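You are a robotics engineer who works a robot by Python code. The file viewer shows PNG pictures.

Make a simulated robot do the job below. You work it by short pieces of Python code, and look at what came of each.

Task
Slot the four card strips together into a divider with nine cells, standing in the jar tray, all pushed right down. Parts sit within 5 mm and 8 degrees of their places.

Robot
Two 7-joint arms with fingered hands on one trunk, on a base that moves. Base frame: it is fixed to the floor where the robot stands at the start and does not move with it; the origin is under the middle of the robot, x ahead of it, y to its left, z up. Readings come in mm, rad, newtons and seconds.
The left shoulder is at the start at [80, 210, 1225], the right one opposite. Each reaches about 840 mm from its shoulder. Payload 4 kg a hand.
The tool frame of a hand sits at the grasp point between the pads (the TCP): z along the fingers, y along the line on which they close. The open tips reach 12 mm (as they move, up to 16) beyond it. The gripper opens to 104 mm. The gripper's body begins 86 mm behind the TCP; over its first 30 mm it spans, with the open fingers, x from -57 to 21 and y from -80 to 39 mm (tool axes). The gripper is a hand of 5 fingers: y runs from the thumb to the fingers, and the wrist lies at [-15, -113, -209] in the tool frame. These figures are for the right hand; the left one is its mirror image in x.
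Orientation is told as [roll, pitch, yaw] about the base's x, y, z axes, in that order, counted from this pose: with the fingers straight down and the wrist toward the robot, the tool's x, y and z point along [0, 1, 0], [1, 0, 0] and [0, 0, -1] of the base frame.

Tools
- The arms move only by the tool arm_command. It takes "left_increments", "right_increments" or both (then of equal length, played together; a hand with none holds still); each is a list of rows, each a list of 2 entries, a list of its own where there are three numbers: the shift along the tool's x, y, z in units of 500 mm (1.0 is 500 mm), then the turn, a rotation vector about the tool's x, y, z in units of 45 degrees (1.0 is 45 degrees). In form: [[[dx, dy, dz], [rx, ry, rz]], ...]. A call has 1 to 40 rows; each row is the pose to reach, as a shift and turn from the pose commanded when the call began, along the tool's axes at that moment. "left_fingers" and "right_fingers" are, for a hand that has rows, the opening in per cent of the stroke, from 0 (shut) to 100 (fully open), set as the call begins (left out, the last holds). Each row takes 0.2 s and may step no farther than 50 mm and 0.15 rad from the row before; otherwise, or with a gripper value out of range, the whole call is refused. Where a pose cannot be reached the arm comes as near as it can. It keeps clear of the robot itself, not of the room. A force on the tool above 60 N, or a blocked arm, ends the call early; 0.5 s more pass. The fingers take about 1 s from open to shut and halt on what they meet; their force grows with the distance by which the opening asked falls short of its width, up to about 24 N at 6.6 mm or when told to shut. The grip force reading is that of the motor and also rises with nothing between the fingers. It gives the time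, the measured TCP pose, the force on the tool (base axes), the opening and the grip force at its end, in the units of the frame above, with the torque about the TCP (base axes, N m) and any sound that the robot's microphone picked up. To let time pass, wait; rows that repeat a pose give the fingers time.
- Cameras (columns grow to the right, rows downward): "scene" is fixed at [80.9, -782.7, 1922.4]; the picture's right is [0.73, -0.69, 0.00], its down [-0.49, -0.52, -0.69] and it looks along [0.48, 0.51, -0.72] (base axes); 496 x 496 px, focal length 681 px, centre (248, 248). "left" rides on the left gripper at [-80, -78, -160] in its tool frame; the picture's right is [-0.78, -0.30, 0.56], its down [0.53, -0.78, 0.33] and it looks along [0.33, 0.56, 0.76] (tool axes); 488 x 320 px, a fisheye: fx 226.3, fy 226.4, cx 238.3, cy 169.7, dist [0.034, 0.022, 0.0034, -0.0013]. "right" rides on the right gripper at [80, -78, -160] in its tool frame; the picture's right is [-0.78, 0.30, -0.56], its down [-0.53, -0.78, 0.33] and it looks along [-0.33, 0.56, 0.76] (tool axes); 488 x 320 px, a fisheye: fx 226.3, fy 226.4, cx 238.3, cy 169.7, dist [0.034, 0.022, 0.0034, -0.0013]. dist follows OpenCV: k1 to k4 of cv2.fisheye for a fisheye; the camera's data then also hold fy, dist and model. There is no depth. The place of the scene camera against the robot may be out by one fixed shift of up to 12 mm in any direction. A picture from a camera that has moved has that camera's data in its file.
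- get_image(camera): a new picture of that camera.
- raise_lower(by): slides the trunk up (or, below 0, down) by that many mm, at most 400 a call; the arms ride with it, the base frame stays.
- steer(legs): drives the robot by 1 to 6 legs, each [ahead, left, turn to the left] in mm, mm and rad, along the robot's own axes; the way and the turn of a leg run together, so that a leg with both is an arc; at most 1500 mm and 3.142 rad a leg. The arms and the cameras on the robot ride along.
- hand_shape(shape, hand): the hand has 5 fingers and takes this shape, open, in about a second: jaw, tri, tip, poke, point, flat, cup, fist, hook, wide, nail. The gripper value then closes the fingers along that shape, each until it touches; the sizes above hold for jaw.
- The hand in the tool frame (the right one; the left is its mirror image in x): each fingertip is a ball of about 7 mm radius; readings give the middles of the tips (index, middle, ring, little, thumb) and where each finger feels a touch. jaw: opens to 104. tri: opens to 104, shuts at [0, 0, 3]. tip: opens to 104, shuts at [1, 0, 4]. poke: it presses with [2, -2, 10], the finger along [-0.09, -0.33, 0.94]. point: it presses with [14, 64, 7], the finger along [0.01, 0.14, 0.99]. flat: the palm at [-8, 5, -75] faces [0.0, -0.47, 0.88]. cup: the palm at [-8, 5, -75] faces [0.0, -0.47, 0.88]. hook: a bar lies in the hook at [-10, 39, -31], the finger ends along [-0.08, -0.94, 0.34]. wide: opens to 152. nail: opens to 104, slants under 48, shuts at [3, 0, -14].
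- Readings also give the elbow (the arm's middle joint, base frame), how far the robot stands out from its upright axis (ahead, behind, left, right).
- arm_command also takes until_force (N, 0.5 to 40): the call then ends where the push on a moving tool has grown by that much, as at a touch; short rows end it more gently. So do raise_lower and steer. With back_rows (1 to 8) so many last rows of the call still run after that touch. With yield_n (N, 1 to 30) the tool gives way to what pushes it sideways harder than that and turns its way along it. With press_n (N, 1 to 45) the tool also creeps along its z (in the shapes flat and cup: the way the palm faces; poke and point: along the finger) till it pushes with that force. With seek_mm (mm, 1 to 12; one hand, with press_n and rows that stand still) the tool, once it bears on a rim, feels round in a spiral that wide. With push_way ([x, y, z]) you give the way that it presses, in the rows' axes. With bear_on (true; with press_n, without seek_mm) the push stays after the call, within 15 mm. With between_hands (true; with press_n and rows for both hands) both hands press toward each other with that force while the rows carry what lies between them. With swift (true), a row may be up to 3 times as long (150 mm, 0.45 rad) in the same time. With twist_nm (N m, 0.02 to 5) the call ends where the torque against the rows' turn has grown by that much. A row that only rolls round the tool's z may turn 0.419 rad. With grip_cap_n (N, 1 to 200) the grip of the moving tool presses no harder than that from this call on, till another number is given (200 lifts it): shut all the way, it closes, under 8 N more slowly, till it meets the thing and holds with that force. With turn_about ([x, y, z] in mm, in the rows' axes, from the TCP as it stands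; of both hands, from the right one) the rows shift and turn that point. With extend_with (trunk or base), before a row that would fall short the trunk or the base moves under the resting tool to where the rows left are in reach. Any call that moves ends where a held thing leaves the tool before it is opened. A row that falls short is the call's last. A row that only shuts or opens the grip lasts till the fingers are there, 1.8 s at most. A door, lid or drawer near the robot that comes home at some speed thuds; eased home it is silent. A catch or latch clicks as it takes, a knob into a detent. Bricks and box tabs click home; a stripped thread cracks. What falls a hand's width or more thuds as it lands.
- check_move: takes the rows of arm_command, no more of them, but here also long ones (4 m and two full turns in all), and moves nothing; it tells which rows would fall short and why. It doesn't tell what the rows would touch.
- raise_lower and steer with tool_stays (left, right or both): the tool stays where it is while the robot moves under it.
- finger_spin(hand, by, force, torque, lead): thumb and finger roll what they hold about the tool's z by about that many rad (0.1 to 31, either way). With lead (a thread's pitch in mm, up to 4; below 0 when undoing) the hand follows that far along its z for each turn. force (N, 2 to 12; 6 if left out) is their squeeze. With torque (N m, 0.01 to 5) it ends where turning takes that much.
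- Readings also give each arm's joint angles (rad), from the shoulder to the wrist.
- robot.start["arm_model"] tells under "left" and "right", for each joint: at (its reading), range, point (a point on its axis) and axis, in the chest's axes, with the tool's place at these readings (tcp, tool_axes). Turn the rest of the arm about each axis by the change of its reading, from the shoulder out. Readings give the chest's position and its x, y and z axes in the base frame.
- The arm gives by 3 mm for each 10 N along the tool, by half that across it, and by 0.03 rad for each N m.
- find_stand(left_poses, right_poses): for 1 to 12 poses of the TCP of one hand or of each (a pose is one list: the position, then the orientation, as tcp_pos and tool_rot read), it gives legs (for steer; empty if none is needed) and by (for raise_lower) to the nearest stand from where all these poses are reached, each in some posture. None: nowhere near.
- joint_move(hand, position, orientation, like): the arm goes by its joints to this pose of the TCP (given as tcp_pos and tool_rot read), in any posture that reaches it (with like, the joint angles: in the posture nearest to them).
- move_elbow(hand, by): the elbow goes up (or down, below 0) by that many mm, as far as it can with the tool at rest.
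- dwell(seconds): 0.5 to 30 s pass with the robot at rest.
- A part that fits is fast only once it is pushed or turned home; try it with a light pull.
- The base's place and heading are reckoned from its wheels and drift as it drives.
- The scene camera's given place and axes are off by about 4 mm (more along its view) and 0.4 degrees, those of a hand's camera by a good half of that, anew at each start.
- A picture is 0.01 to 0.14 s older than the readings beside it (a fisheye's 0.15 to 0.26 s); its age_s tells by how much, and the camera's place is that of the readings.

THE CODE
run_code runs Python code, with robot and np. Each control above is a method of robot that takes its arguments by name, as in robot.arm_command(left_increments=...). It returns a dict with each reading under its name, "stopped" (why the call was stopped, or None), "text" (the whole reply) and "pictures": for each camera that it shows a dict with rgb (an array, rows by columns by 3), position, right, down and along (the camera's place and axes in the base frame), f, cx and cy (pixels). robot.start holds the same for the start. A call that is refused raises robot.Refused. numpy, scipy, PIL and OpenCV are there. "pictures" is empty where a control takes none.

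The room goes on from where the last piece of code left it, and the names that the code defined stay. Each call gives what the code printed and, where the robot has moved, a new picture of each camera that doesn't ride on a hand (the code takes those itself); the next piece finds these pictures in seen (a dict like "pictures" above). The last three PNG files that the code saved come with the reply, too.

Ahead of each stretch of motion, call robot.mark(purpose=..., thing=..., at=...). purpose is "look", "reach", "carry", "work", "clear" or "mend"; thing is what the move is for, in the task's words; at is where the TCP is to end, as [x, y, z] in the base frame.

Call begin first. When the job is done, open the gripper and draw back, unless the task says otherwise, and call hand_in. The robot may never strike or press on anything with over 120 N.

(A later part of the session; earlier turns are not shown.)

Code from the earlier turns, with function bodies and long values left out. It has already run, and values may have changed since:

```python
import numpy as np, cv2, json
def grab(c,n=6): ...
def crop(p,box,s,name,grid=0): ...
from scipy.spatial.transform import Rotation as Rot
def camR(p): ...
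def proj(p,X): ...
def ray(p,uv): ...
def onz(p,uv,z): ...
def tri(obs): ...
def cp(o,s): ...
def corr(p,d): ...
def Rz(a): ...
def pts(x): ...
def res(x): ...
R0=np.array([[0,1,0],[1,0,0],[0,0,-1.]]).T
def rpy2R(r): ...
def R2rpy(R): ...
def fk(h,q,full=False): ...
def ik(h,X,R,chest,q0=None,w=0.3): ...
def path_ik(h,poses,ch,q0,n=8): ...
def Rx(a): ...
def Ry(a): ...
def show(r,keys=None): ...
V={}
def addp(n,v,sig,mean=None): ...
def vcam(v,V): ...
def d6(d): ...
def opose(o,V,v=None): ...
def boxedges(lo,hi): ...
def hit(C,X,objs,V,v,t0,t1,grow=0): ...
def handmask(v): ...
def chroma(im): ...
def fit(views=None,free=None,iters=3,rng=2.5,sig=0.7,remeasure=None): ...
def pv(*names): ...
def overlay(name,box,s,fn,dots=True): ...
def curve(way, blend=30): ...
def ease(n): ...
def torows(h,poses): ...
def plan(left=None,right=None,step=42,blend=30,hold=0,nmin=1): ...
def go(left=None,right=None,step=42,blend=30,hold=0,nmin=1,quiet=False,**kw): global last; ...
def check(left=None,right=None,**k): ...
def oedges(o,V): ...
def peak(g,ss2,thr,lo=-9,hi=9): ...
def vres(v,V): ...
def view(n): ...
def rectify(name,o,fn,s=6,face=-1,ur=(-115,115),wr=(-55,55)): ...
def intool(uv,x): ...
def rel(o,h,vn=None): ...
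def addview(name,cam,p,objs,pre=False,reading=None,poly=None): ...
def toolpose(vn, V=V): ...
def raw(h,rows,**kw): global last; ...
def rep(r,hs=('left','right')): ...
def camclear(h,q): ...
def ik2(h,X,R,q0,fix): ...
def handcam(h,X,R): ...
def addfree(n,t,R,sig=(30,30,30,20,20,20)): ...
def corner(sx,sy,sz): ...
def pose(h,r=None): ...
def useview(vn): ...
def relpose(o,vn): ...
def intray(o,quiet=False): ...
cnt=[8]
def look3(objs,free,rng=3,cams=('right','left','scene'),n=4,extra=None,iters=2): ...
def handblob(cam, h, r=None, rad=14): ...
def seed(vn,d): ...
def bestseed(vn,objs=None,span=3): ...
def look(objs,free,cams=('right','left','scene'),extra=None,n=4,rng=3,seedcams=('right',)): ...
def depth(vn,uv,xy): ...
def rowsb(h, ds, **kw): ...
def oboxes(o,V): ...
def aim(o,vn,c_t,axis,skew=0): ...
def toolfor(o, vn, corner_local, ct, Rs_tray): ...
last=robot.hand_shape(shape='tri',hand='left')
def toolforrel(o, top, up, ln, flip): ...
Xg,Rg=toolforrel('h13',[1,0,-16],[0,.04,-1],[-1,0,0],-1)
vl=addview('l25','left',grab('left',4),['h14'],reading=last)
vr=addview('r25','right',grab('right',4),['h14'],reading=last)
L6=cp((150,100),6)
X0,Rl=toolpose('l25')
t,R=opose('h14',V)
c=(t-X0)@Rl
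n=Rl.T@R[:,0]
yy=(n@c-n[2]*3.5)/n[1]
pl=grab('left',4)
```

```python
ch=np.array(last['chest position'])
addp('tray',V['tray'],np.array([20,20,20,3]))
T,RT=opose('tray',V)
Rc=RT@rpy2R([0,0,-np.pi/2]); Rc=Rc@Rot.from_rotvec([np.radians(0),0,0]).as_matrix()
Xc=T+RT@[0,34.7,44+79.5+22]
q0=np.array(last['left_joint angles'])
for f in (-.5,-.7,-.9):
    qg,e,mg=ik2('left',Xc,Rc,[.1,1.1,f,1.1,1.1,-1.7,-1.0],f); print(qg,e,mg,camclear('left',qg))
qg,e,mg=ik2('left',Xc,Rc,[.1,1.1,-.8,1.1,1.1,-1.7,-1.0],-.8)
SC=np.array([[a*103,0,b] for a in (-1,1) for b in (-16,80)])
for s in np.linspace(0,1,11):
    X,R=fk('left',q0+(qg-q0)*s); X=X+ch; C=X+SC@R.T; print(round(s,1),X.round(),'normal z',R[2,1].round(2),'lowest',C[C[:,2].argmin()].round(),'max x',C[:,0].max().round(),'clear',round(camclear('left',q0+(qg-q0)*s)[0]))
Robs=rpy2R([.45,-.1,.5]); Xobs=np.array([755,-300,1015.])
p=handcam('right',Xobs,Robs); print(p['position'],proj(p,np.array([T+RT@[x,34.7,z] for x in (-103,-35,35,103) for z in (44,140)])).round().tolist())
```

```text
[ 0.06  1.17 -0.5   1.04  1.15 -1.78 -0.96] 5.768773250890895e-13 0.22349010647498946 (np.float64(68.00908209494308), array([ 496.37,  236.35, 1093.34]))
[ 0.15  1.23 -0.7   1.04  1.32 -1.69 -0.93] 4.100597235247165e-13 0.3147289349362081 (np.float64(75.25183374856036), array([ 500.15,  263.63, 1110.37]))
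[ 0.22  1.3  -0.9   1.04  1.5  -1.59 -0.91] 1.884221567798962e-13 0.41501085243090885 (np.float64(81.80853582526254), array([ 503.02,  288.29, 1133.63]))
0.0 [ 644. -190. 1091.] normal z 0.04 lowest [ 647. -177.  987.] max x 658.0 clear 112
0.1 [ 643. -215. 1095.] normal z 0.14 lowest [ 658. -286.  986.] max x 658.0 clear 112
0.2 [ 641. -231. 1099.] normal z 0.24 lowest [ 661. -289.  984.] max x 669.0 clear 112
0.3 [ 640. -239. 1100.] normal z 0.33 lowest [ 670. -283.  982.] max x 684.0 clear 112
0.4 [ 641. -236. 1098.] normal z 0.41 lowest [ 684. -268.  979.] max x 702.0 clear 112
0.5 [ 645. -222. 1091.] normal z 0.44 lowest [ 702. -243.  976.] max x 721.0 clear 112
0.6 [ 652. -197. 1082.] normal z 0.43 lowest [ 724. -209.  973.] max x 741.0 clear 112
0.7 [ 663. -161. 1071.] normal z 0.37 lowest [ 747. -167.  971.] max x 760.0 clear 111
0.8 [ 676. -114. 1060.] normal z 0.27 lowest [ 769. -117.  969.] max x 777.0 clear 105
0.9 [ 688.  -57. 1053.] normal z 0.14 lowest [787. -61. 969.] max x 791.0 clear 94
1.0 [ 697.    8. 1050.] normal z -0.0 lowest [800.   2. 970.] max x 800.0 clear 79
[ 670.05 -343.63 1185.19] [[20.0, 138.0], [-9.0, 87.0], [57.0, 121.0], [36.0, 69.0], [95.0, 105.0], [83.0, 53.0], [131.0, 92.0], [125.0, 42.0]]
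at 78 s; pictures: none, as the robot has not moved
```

```python
KK=np.array([T+RT@[x,y,z] for y in (34.7,) for x in (-103,-35,35,103) for z in (44,140)]+[T+RT@[x,y,0] for x in (-107,107) for y in (-107,107)])
for Xo,rp in [([755,-300,1015],[.45,-.1,.8]),([740,-290,1015],[.6,-.1,.75]),([745,-290,1020],[.6,-.2,.8])]:
    Ro=rpy2R(rp); p=handcam('right',Xo,Ro); q,e,mg=ik('right',Xo,Ro,ch,last['right_joint angles']); q2,_,m2=ik2('right',Xo,Ro,q,-.2)
    print(Xo,rp,p['position'].round(),q,round(mg,2),round(camclear('right',q)[0]),round(m2,2),round(camclear('right',q2)[0])); print(proj(p,KK).round().astype(int).tolist())
```

```text
[755, -300, 1015] [0.45, -0.1, 0.8] [ 687. -367. 1185.] [ 0.67  1.38 -1.06  0.47  1.88 -1.58 -0.9 ] 0.42 83 0.23 71
[[69, 102], [54, 53], [106, 95], [96, 45], [143, 89], [140, 40], [178, 84], [180, 37], [70, 181], [77, 100], [200, 152], [173, 84]]
[740, -290, 1015] [0.6, -0.1, 0.75] [ 687. -373. 1184.] [ 0.68  1.35 -1.05  0.47  1.94 -1.63 -0.81] 0.38 85 0.19 76
[[84, 128], [63, 83], [118, 117], [102, 71], [153, 107], [143, 60], [187, 98], [182, 52], [93, 203], [91, 126], [217, 161], [181, 99]]
[745, -290, 1020] [0.6, -0.2, 0.8] [ 685. -387. 1178.] [ 0.64  1.35 -0.95  0.35  1.93 -1.69 -0.95] 0.31 75 0.2 68
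[[89, 133], [74, 87], [123, 126], [112, 79], [158, 118], [152, 72], [191, 112], [190, 67], [91, 206], [96, 133], [216, 174], [186, 114]]
at 78 s; pictures: none, as the robot has not moved
```

```python
Xobs=np.array([725,-285,1005.]); Robs=rpy2R([.55,0,.65]); p=handcam('right',Xobs,Robs); q,e,mg=ik('right',Xobs,Robs,ch,last['right_joint angles']); print(p['position'],q,mg,camclear('right',q)); print(proj(p,KK).round().astype(int).tolist())
robot.mark(purpose='clear',thing='third card strip',at=[649,-300,1095])
raw('right',[[0,0,0],[0,0,-4],[0,0,-20],[0,0,-40],[0,0,-52]],right_fingers=22)
print([l for l in last['text'].split('\n') if l.startswith('left_') and ('touch' in l or 'force' in l)])
pl=grab('left',4); crop(pl,(150,100,390,290),6,'a.png',10)
```

```text
[ 672.24 -344.49 1183.22] [ 0.82  1.31 -1.15  0.77  1.89 -1.49 -0.58] 0.5155342078148457 (np.float64(101.56022163564627), array([ 410.66, -431.95, 1139.98]))
[[70, 121], [43, 74], [105, 105], [85, 57], [142, 91], [130, 42], [177, 79], [171, 30], [90, 201], [76, 116], [215, 144], [169, 80]]
stopped: None
time_s: 80.8
right_tcp_pos: [649.2, -298.8, 1096.6]
right_tool_rot: [1.576, 0.002, 0.0]
right_wrist_force: [-0.4, -0.8, -0.4]
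right_wrist_torque: [-0.02, 0.03, 0.02]
right_gripper_width: 23.0
right_gripper_force: 0.1
right_fingertips: [[8.9, 17.7, 4.3], [-8.4, 18.8, 2.5], [-24.6, -7.2, -55.0], [-35.9, -9.2, -61.6], [-0.2, -19.4, 3.5]]
right_joint angles: [0.895, 0.593, -0.202, 1.314, 1.707, -1.614, 0.33]
right_elbow: [318.1, -333.0, 968.3]
chest position: [150.7, -1.3, 1224.7]
['left_wrist_force: [0.0, -0.6, 0.1]', 'left_gripper_force: 5.6', 'left_touch: [[-8.7, 1.0, 3.9], [9.0, 2.3, 3.5], -, -, [-2.4, -2.5, 4.5]]']
at 81 s; pictures: scene, a.png
```

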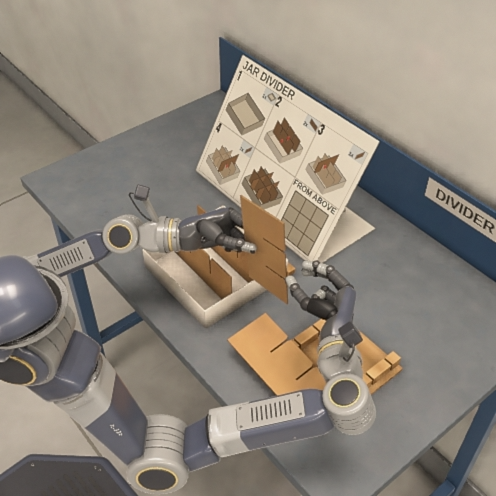

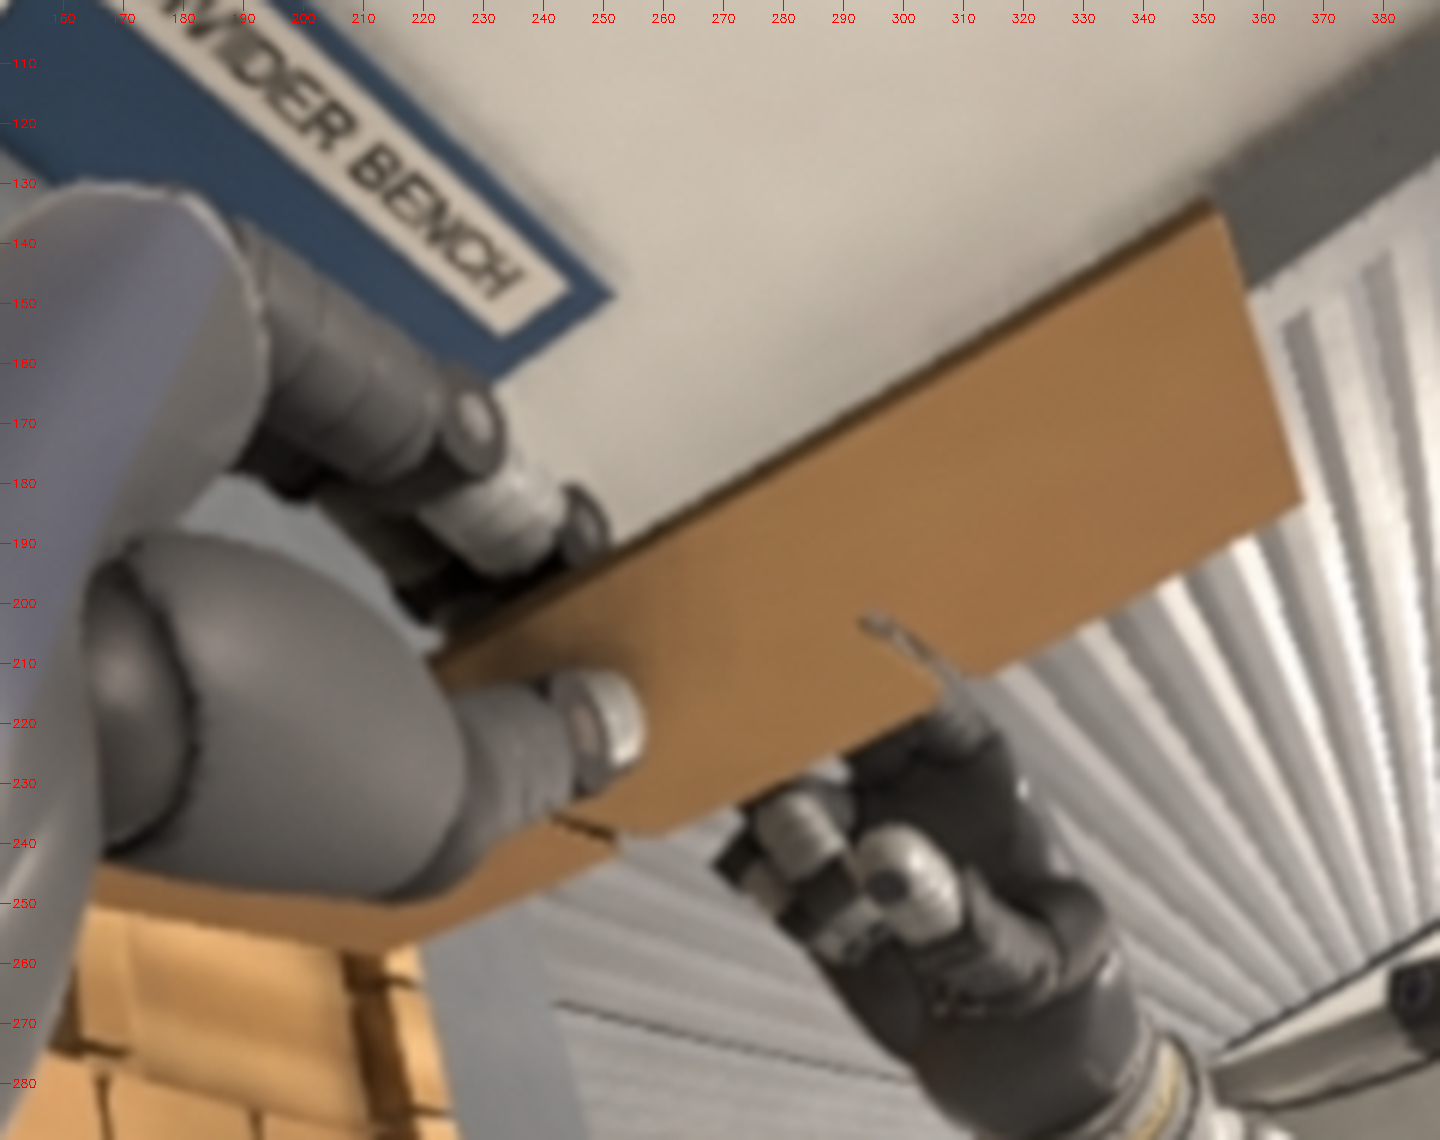

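```python
wl=[([660,-130,1108],rpy2R([-1.17,0,-.2])),([672,-65,1115],rpy2R([-.72,0,-.52])),([682,0,1110],rpy2R([-.25,0,-.85]))]
wr=[([690,-305,1055],rpy2R([1.1,0,.3])),(Xobs,Robs)]
check(wl,wr,step=28,blend=25)
robot.mark(purpose='carry',thing='third card strip',at=[697,8,1050])
go(wl,wr,step=28,blend=25)
q0=np.array(last['left_joint angles']); print(camclear('left',q0))
for s in np.linspace(0,1,6):
    X,R=fk('left',q0+(qg-q0)*s); X=X+ch; C=X+SC@R.T; print(round(s,1),X.round(),'normal z',R[2,1].round(2),'lowest',C[C[:,2].argmin()].round(),'max x',C[:,0].max().round(),'clear',round(camclear('left',q0+(qg-q0)*s)[0]))
pl=grab('left',2); crop(pl,(0,0,488,320),3,'a.png',20)
```

```text
every row is in reach
left fingertips at the last pose, as now bent (base frame): [[679.0, -11.0, 1109.0], [692.0, -1.0, 1105.0], [710.0, 30.0, 1168.0], [719.0, 39.0, 1170.0], [677.0, 4.0, 1108.0]]
right fingertips at the last pose, as now bent (base frame): [[734.0, -269.0, 1004.0], [744.0, -281.0, 996.0], [750.0, -331.0, 1037.0], [756.0, -343.0, 1037.0], [709.0, -298.0, 1000.0]]
stopped: None
time_s: 85.4
left_tcp_pos: [683.9, 1.5, 1111.3]
left_tool_rot: [-0.249, 0.004, -0.847]
left_wrist_force: [0.4, 0.6, -0.3]
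left_wrist_torque: [0.0, -0.02, 0.0]
left_gripper_width: 0.0
left_gripper_force: 6.3
left_fingertips: [[-9.7, 5.6, 4.9], [8.2, 6.9, 4.3], [24.5, -4.0, -66.0], [37.1, -5.1, -70.3], [-0.9, -7.2, 3.4]]
left_touch: [[-9.5, 1.2, 3.3], [7.4, 1.5, 3.8], -, -, [-1.5, -1.8, 3.7]]
left_joint angles: [-0.115, 1.087, -0.103, 1.368, 0.689, -1.916, -0.159]
left_elbow: [483.7, 182.1, 1068.1]
right_tcp_pos: [725.6, -288.1, 1003.6]
right_tool_rot: [0.552, 0.008, 0.645]
right_wrist_force: [-0.1, -0.7, 0.2]
right_wrist_torque: [0.01, 0.03, 0.01]
right_gripper_width: 23.0
right_gripper_force: 0.0
right_fingertips: [[8.9, 17.7, 4.3], [-8.4, 18.8, 2.5], [-24.6, -7.2, -55.0], [-35.9, -9.2, -61.6], [-0.2, -19.4, 3.5]]
right_joint angles: [0.66, 1.131, -0.525, 0.794, 1.318, -1.724, -0.559]
right_elbow: [431.2, -379.6, 1083.8]
left joints allow a turn about the tool's z of: [1.222, -2.269]
right joints allow a turn about the tool's z of: [2.443, -0.524]
chest position: [152.8, -0.5, 1225.6]
(np.float64(106.63022878953772), array([ 482.66,  182.94, 1068.73]))
0.0 [ 678.    4. 1114.] normal z 0.0 lowest [ 739.   58. 1011.] max x 756.0 clear 107
0.2 [ 680.   -4. 1108.] normal z 0.01 lowest [ 758.   39. 1013.] max x 770.0 clear 102
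0.4 [ 683.   -8. 1098.] normal z 0.01 lowest [ 773.   23. 1009.] max x 780.0 clear 97
0.6 [ 686.   -8. 1084.] normal z 0.0 lowest [783.  10. 999.] max x 788.0 clear 91
0.8 [ 690.   -2. 1068.] normal z -0.0 lowest [792.   3. 986.] max x 794.0 clear 85
1.0 [ 697.    8. 1050.] normal z -0.0 lowest [800.   2. 970.] max x 800.0 clear 79
at 85 s; pictures: scene, a.png
```

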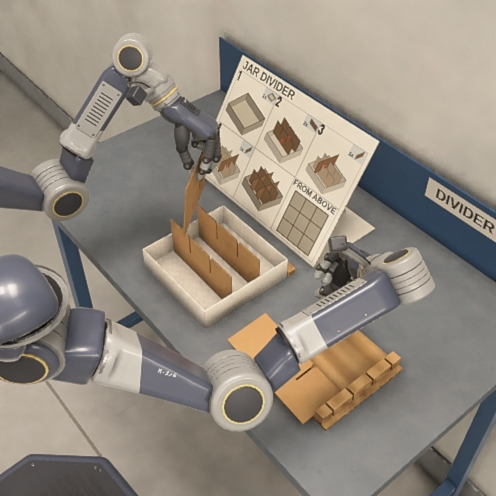

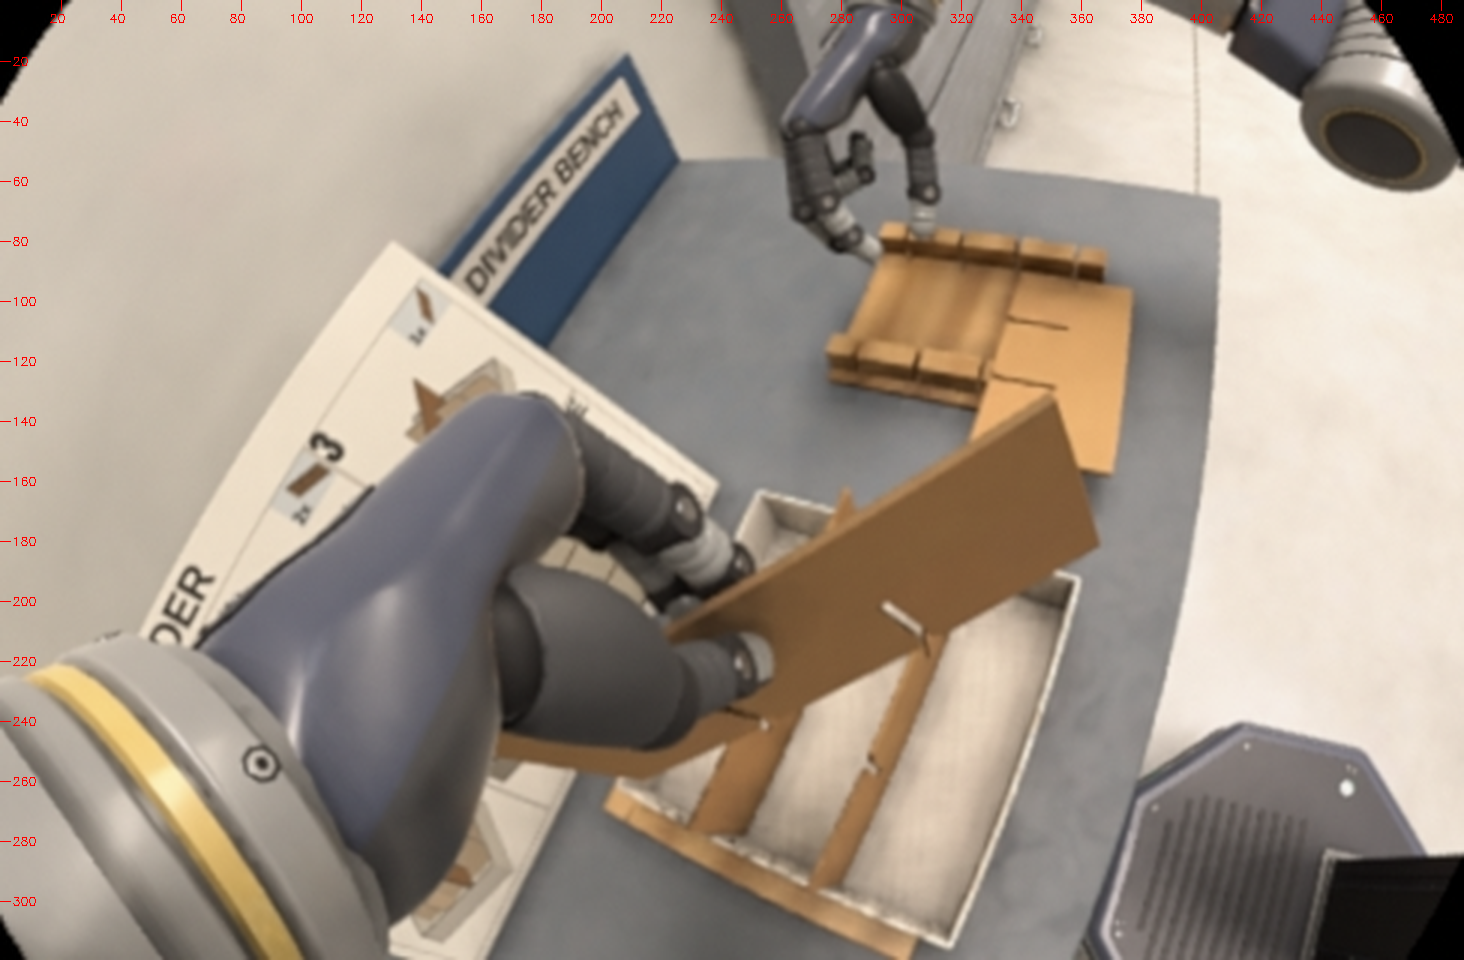

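```python
Rc=RT@Rx(np.radians(-3))@rpy2R([0,0,-np.pi/2])
qg,e,mg=ik2('left',Xc,Rc,qg,-.8); print(qg,e,mg)
robot.mark(purpose='carry',thing='third card strip',at=Xc.round().tolist())
last=robot.joint_move(hand='left',position=Xc.tolist(),orientation=R2rpy(Rc).tolist(),like=qg.tolist()); rep(last,['left'])
pr=grab('right',4); pl=grab('left',4); ps=grab('scene',4)
crop(pr,(10,10,260,230),6,'a.png',10); crop(pl,(150,60,430,320),5,'b.png',10); crop(ps,(130,130,320,340),6,'c.png',10)
```

```text
[ 0.21  1.24 -0.8   1.05  1.45 -1.62 -0.94] 1.8070368742866126e-13 0.38939473256347035
stopped: None
time_s: 87.0
left_tcp_pos: [697.7, 8.8, 1050.3]
left_tool_rot: [-0.003, -0.055, -1.63]
left_wrist_force: [-0.4, -0.7, -0.6]
left_wrist_torque: [0.01, 0.02, -0.04]
left_gripper_width: 0.0
left_gripper_force: 5.9
left_fingertips: [[-9.7, 5.6, 4.9], [8.2, 6.9, 4.3], [24.5, -4.0, -66.0], [37.1, -5.1, -70.3], [-0.9, -7.2, 3.4]]
left_touch: [[-9.7, 1.8, 4.2], [8.3, 2.3, 3.9], -, -, [-0.6, -2.4, 3.6]]
left_joint angles: [0.204, 1.218, -0.742, 1.086, 1.403, -1.653, -0.922]
left_elbow: [497.0, 278.3, 1104.9]
chest position: [152.2, -0.8, 1223.8]
at 87 s; pictures: scene, a.png, b.png, c.png
```

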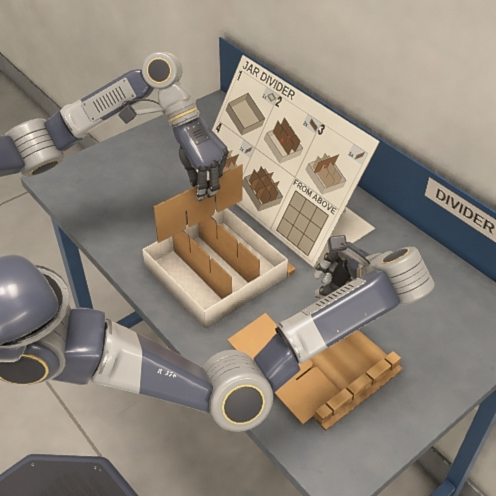

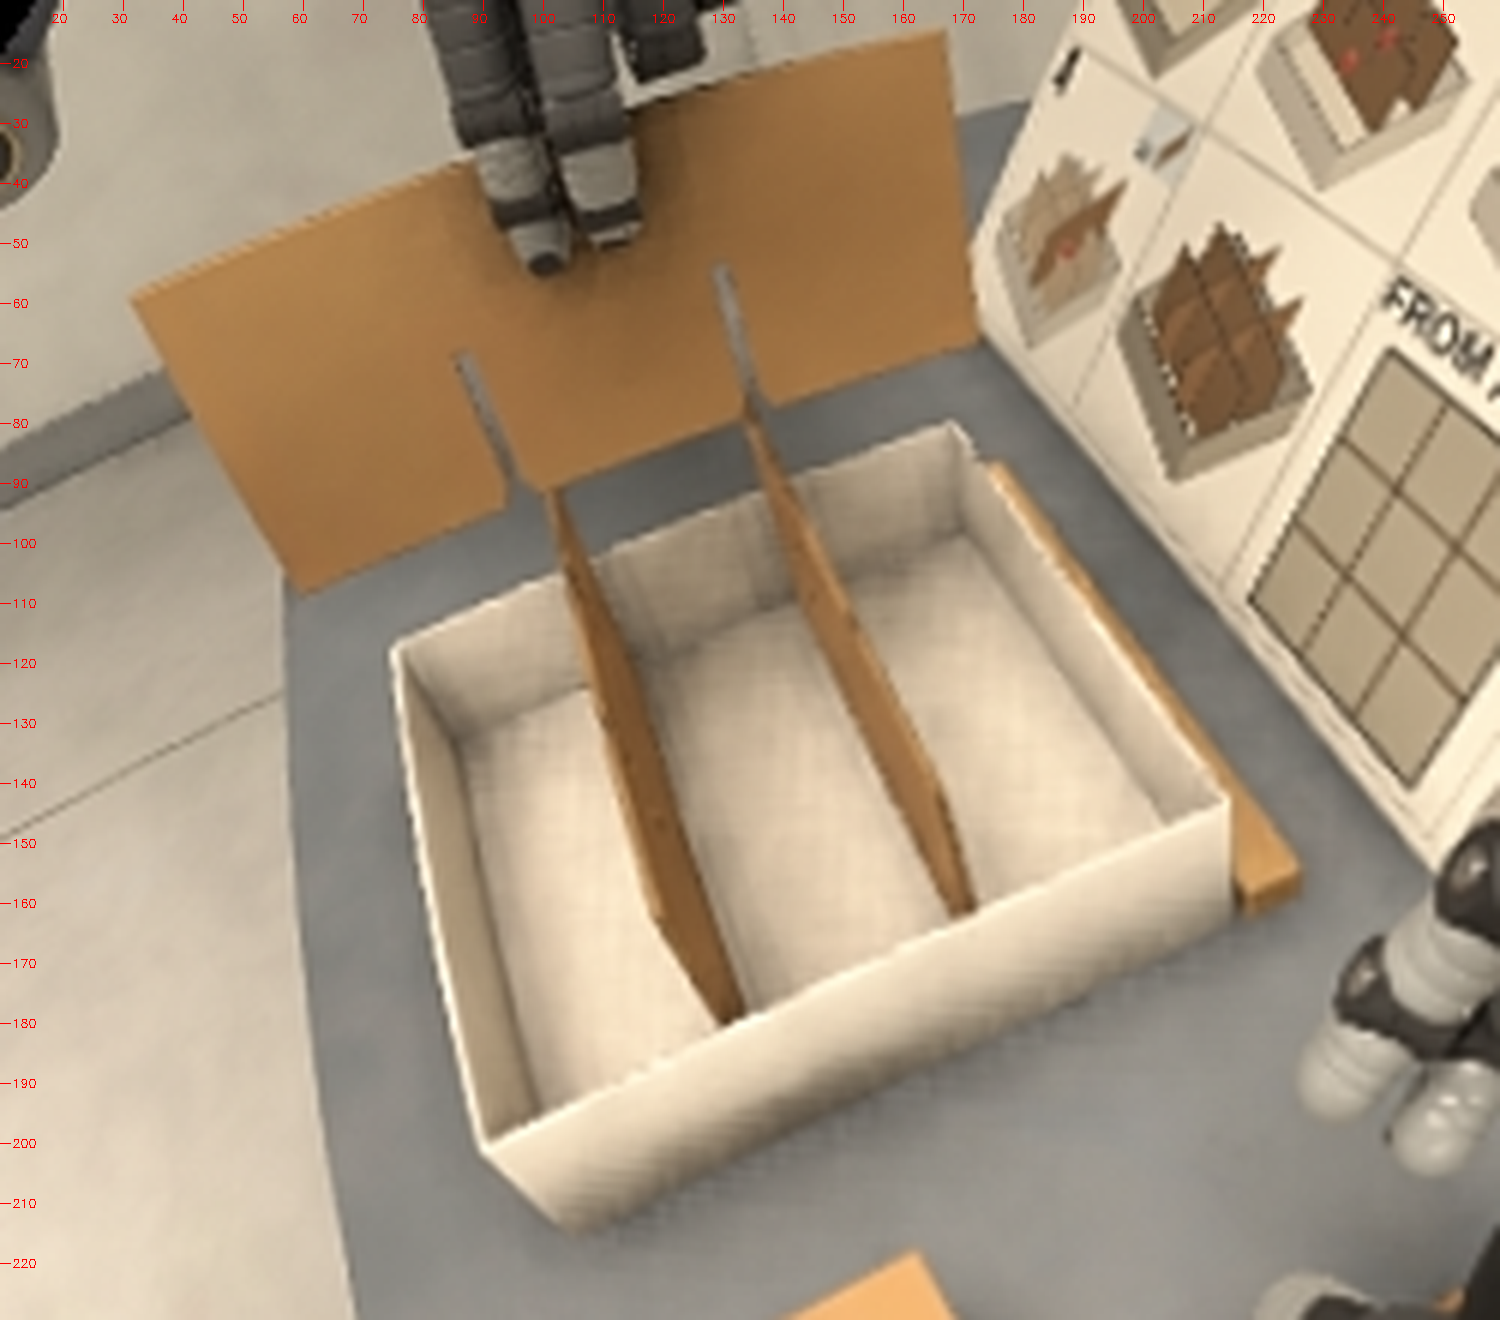

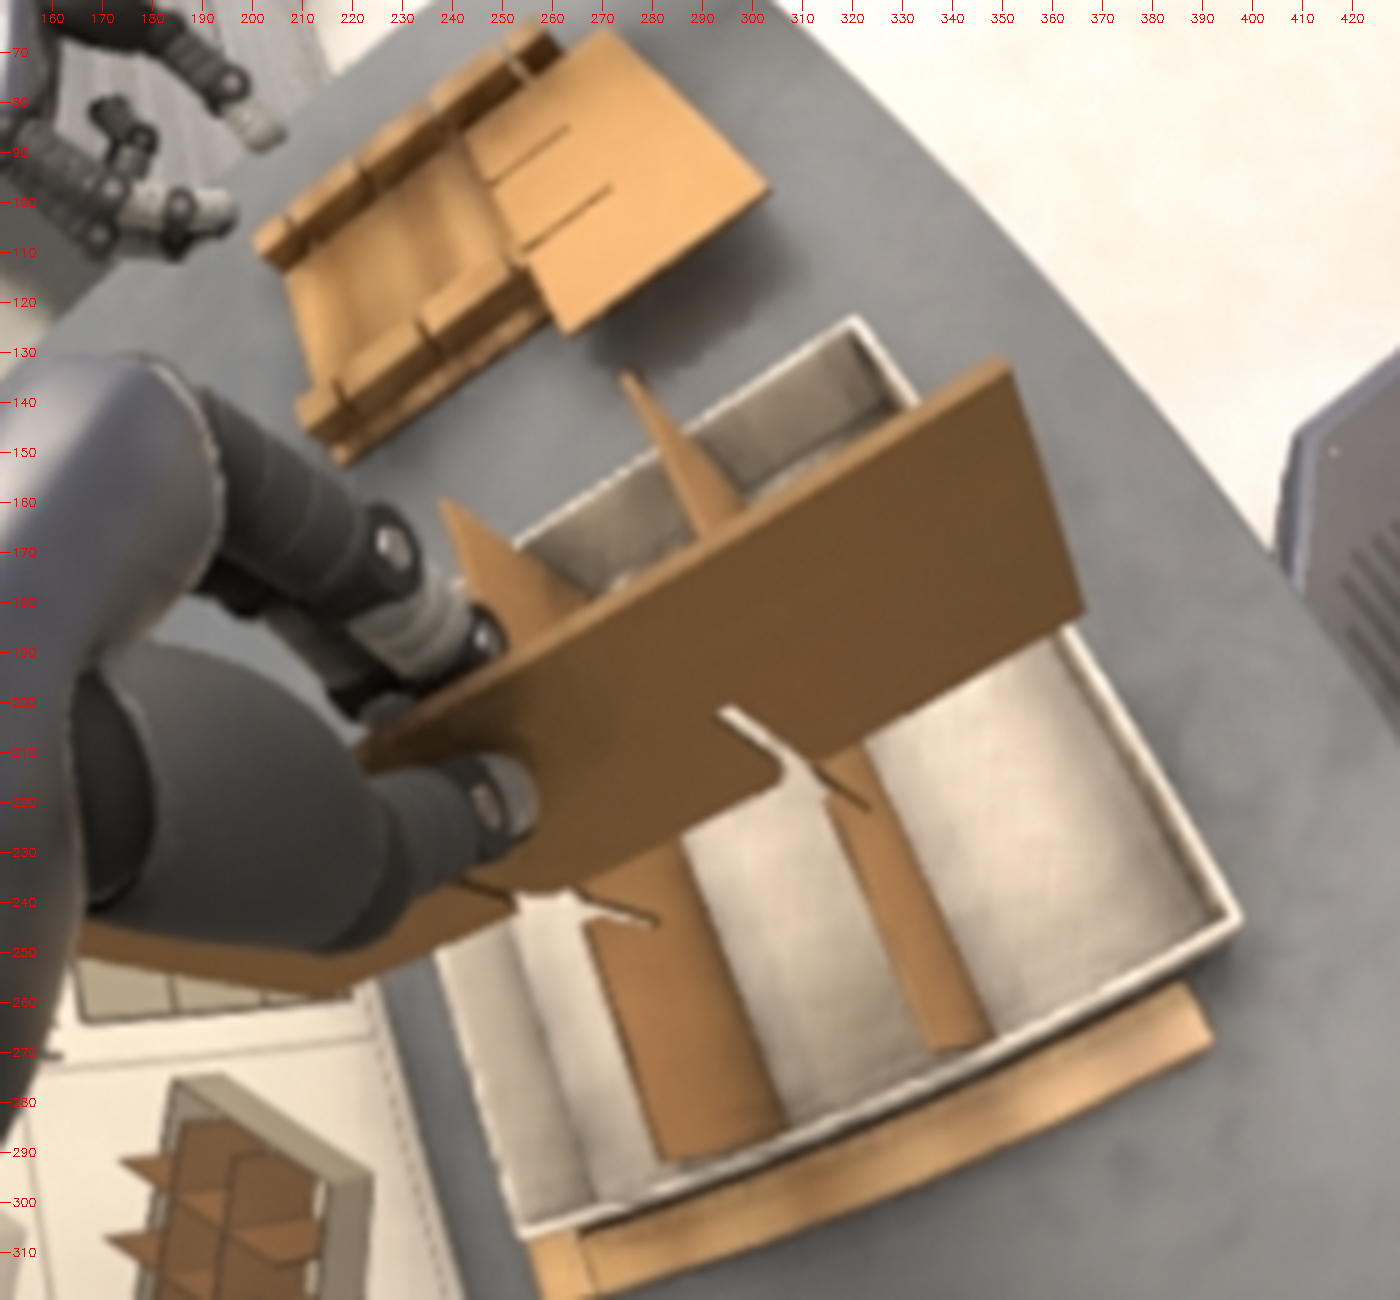

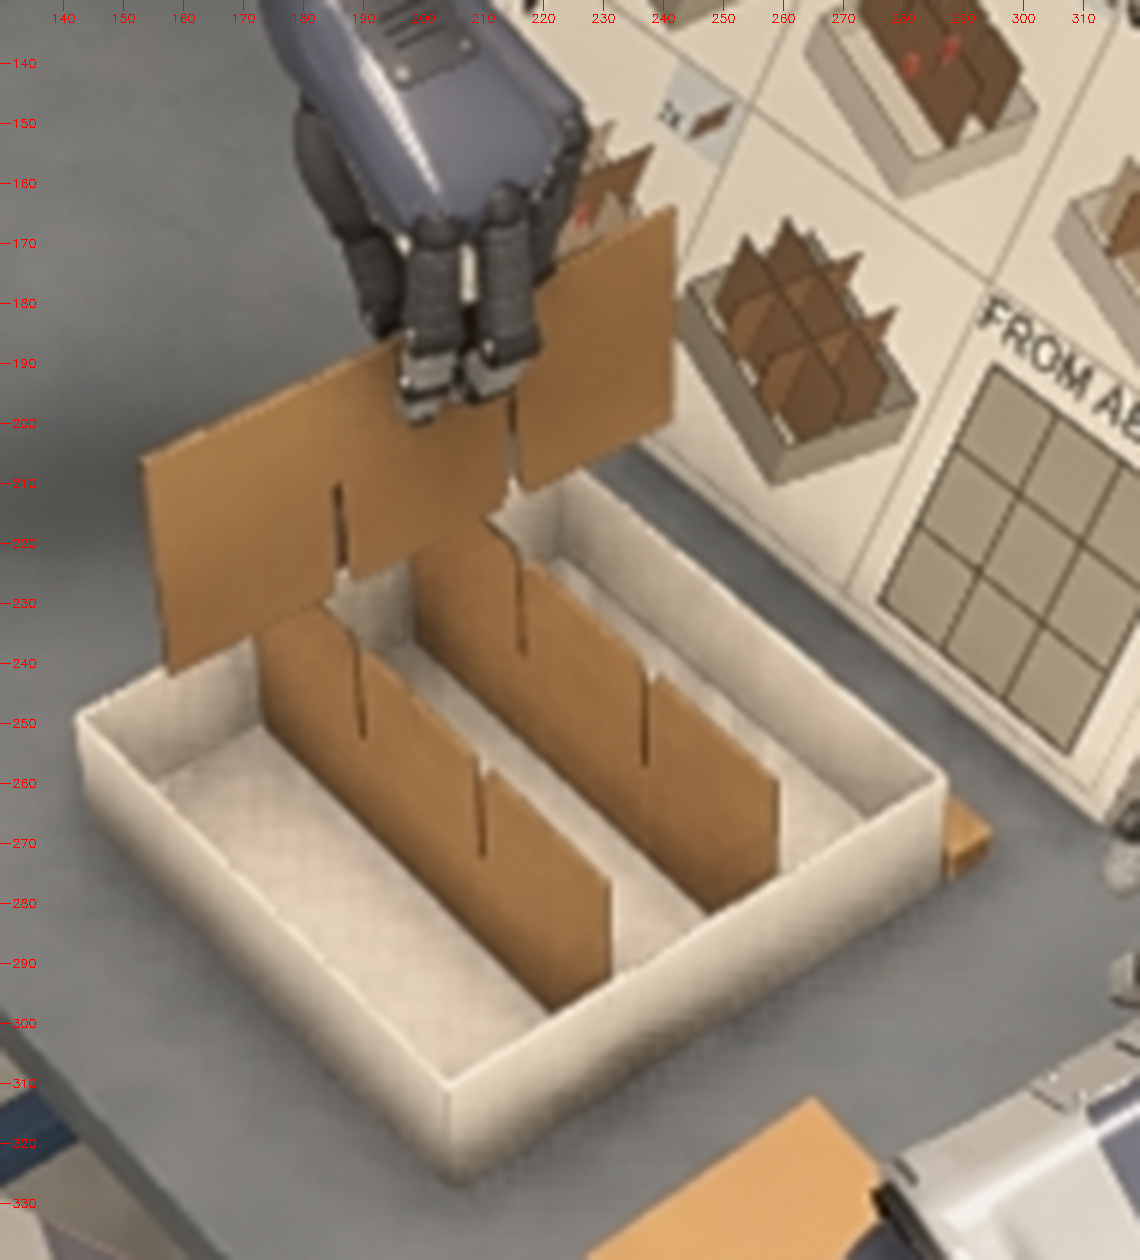

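```python
cnt[0]=26
addfree('h15',T+RT@[0,35,114],RT@R0,sig=(10,10,10,8,8,8))
OB=['tray','A','B','h15']
vr=addview('r26','right',pr,OB,reading=last); vl=addview('l26','left',pl,OB,reading=last); vs=addview('s26','scene',ps,OB)
Rr_=cp((10,10),6); Ll=cp((150,60),5); Ss=cp((130,130),6)
vr['pts']=[('h15',corner(1,-1,-1),Rr_(130,298)),('h15',corner(-1,-1,1),Rr_(304,597)),('h15',corner(1,1,-1),Rr_(946,29)),('h15',corner(-1,1,1),Rr_(980,341))]
vl['pts']=[('h15',corner(-1,-1,-1),Ll(1001,353)),('h15',corner(1,-1,1),Ll(1086,610)),('h15',corner(1,1,1),Ll(330,994))]
vs['pts']=[('h15',corner(0,-1,-1),Ss(141,461)),('h15',corner(-1,-1,1),Ss(170,677)),('h15',corner(0,1,-1),Ss(675,207))]
vr['extra']=[[(75,0),(130,0),(130,26),(118,55),(95,58)]]
vs['extra']=[[(170,130),(228,145),(240,150),(222,200),(195,202),(178,160)],[(310,240),(330,240),(330,345),(270,340),(270,320)]]
for v in (vr,vl,vs): v['skip']=['h15']
bestseed('r26',['tray','A','B'],2); bestseed('l26',['tray','A','B'],2.5)
fit(['r26','l26','s26'],['h15','v_r26','v_l26'],rng=2.5,iters=2); intray('h15')
for v in (vr,vl,vs): v['skip']=[]
fit(['r26','l26','s26','l23','s23','r21','l21'],['h15','v_r26','v_l26','A','B','v_l23','v_r21','v_l21'],rng=2,iters=2); intray('h15'); intray('A'); intray('B'); pv('h15','v_r26','v_l26'); relpose('h15','l26')
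overlay('r26',(10,10,260,230),6,'a.png'); overlay('l26',(200,110,410,320),7,'b.png'); overlay('s26',(130,150,300,330),7,'c.png')
```

```text
r26 264 rms 0.5 | l26 142 rms 0.57 | s26 184 rms 0.23 | 
h15 centre [ -2.16  36.28 117.63] up deg [ 0.14 -0.74] len deg [57.26 -1.99 -0.16]
   end 1 top [101.3   32.08 165.15] bottom [101.08  33.31  69.52]
   end -1 top [-105.4    39.24  165.73] bottom [-105.62   40.48   70.1 ]
r21 108 rms 0.24 | l21 187 rms 0.28 | l23 244 rms 0.29 | s23 248 rms 0.22 | r26 309 rms 0.5 | l26 180 rms 0.46 | s26 224 rms 0.26 | 
h15 centre [ -2.1   36.57 117.56] up deg [-0.01 -1.16] len deg [57.27 -1.76 -0.02]
   end 1 top [101.26  32.41 165.33] bottom [101.28  34.36  69.71]
   end -1 top [-105.47   38.78  165.41] bottom [-105.45   40.72   69.79]
A centre [34.19 -0.02 -3.37] up deg [-0.04 -0.01] len deg [ 0.67 57.29  0.01]
   end 1 top [ 35.37 103.37  44.47] bottom [ 35.44 103.39 -51.17]
   end -1 top [  32.94 -103.44   44.44] bottom [  33.01 -103.42  -51.2 ]
B centre [-35.07   0.45  -4.23] up deg [-0.03  0.  ] len deg [ 1.2  57.28  0.  ]
   end 1 top [-32.92 103.84  43.59] bottom [-32.87 103.84 -52.05]
   end -1 top [ -37.26 -102.94   43.59] bottom [ -37.21 -102.94  -52.05]
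h15 [ 1.57 -2.1  -3.56  0.    1.16  1.76] +- [0.31 0.22 0.33 0.16 0.19 0.17]
v_r26 [ 0.08 -0.1   1.29  0.04 -0.03  0.15] +- [0.59 0.75 0.53 0.09 0.08 0.08]
v_l26 [ 0.52  0.37 -2.62 -0.3   0.08 -0.  ] +- [0.52 0.62 0.46 0.1  0.09 0.09]
h15 tool at [ 697.05   11.77 1051.41] centre in tool [-1.89 -0.04 28.89] top edge mid [ -2.03   3.33 -18.81] up [-0.    0.07 -1.  ] len [ 1.    0.03 -0.  ]
at 87 s; pictures: a.png, b.png, c.png
```

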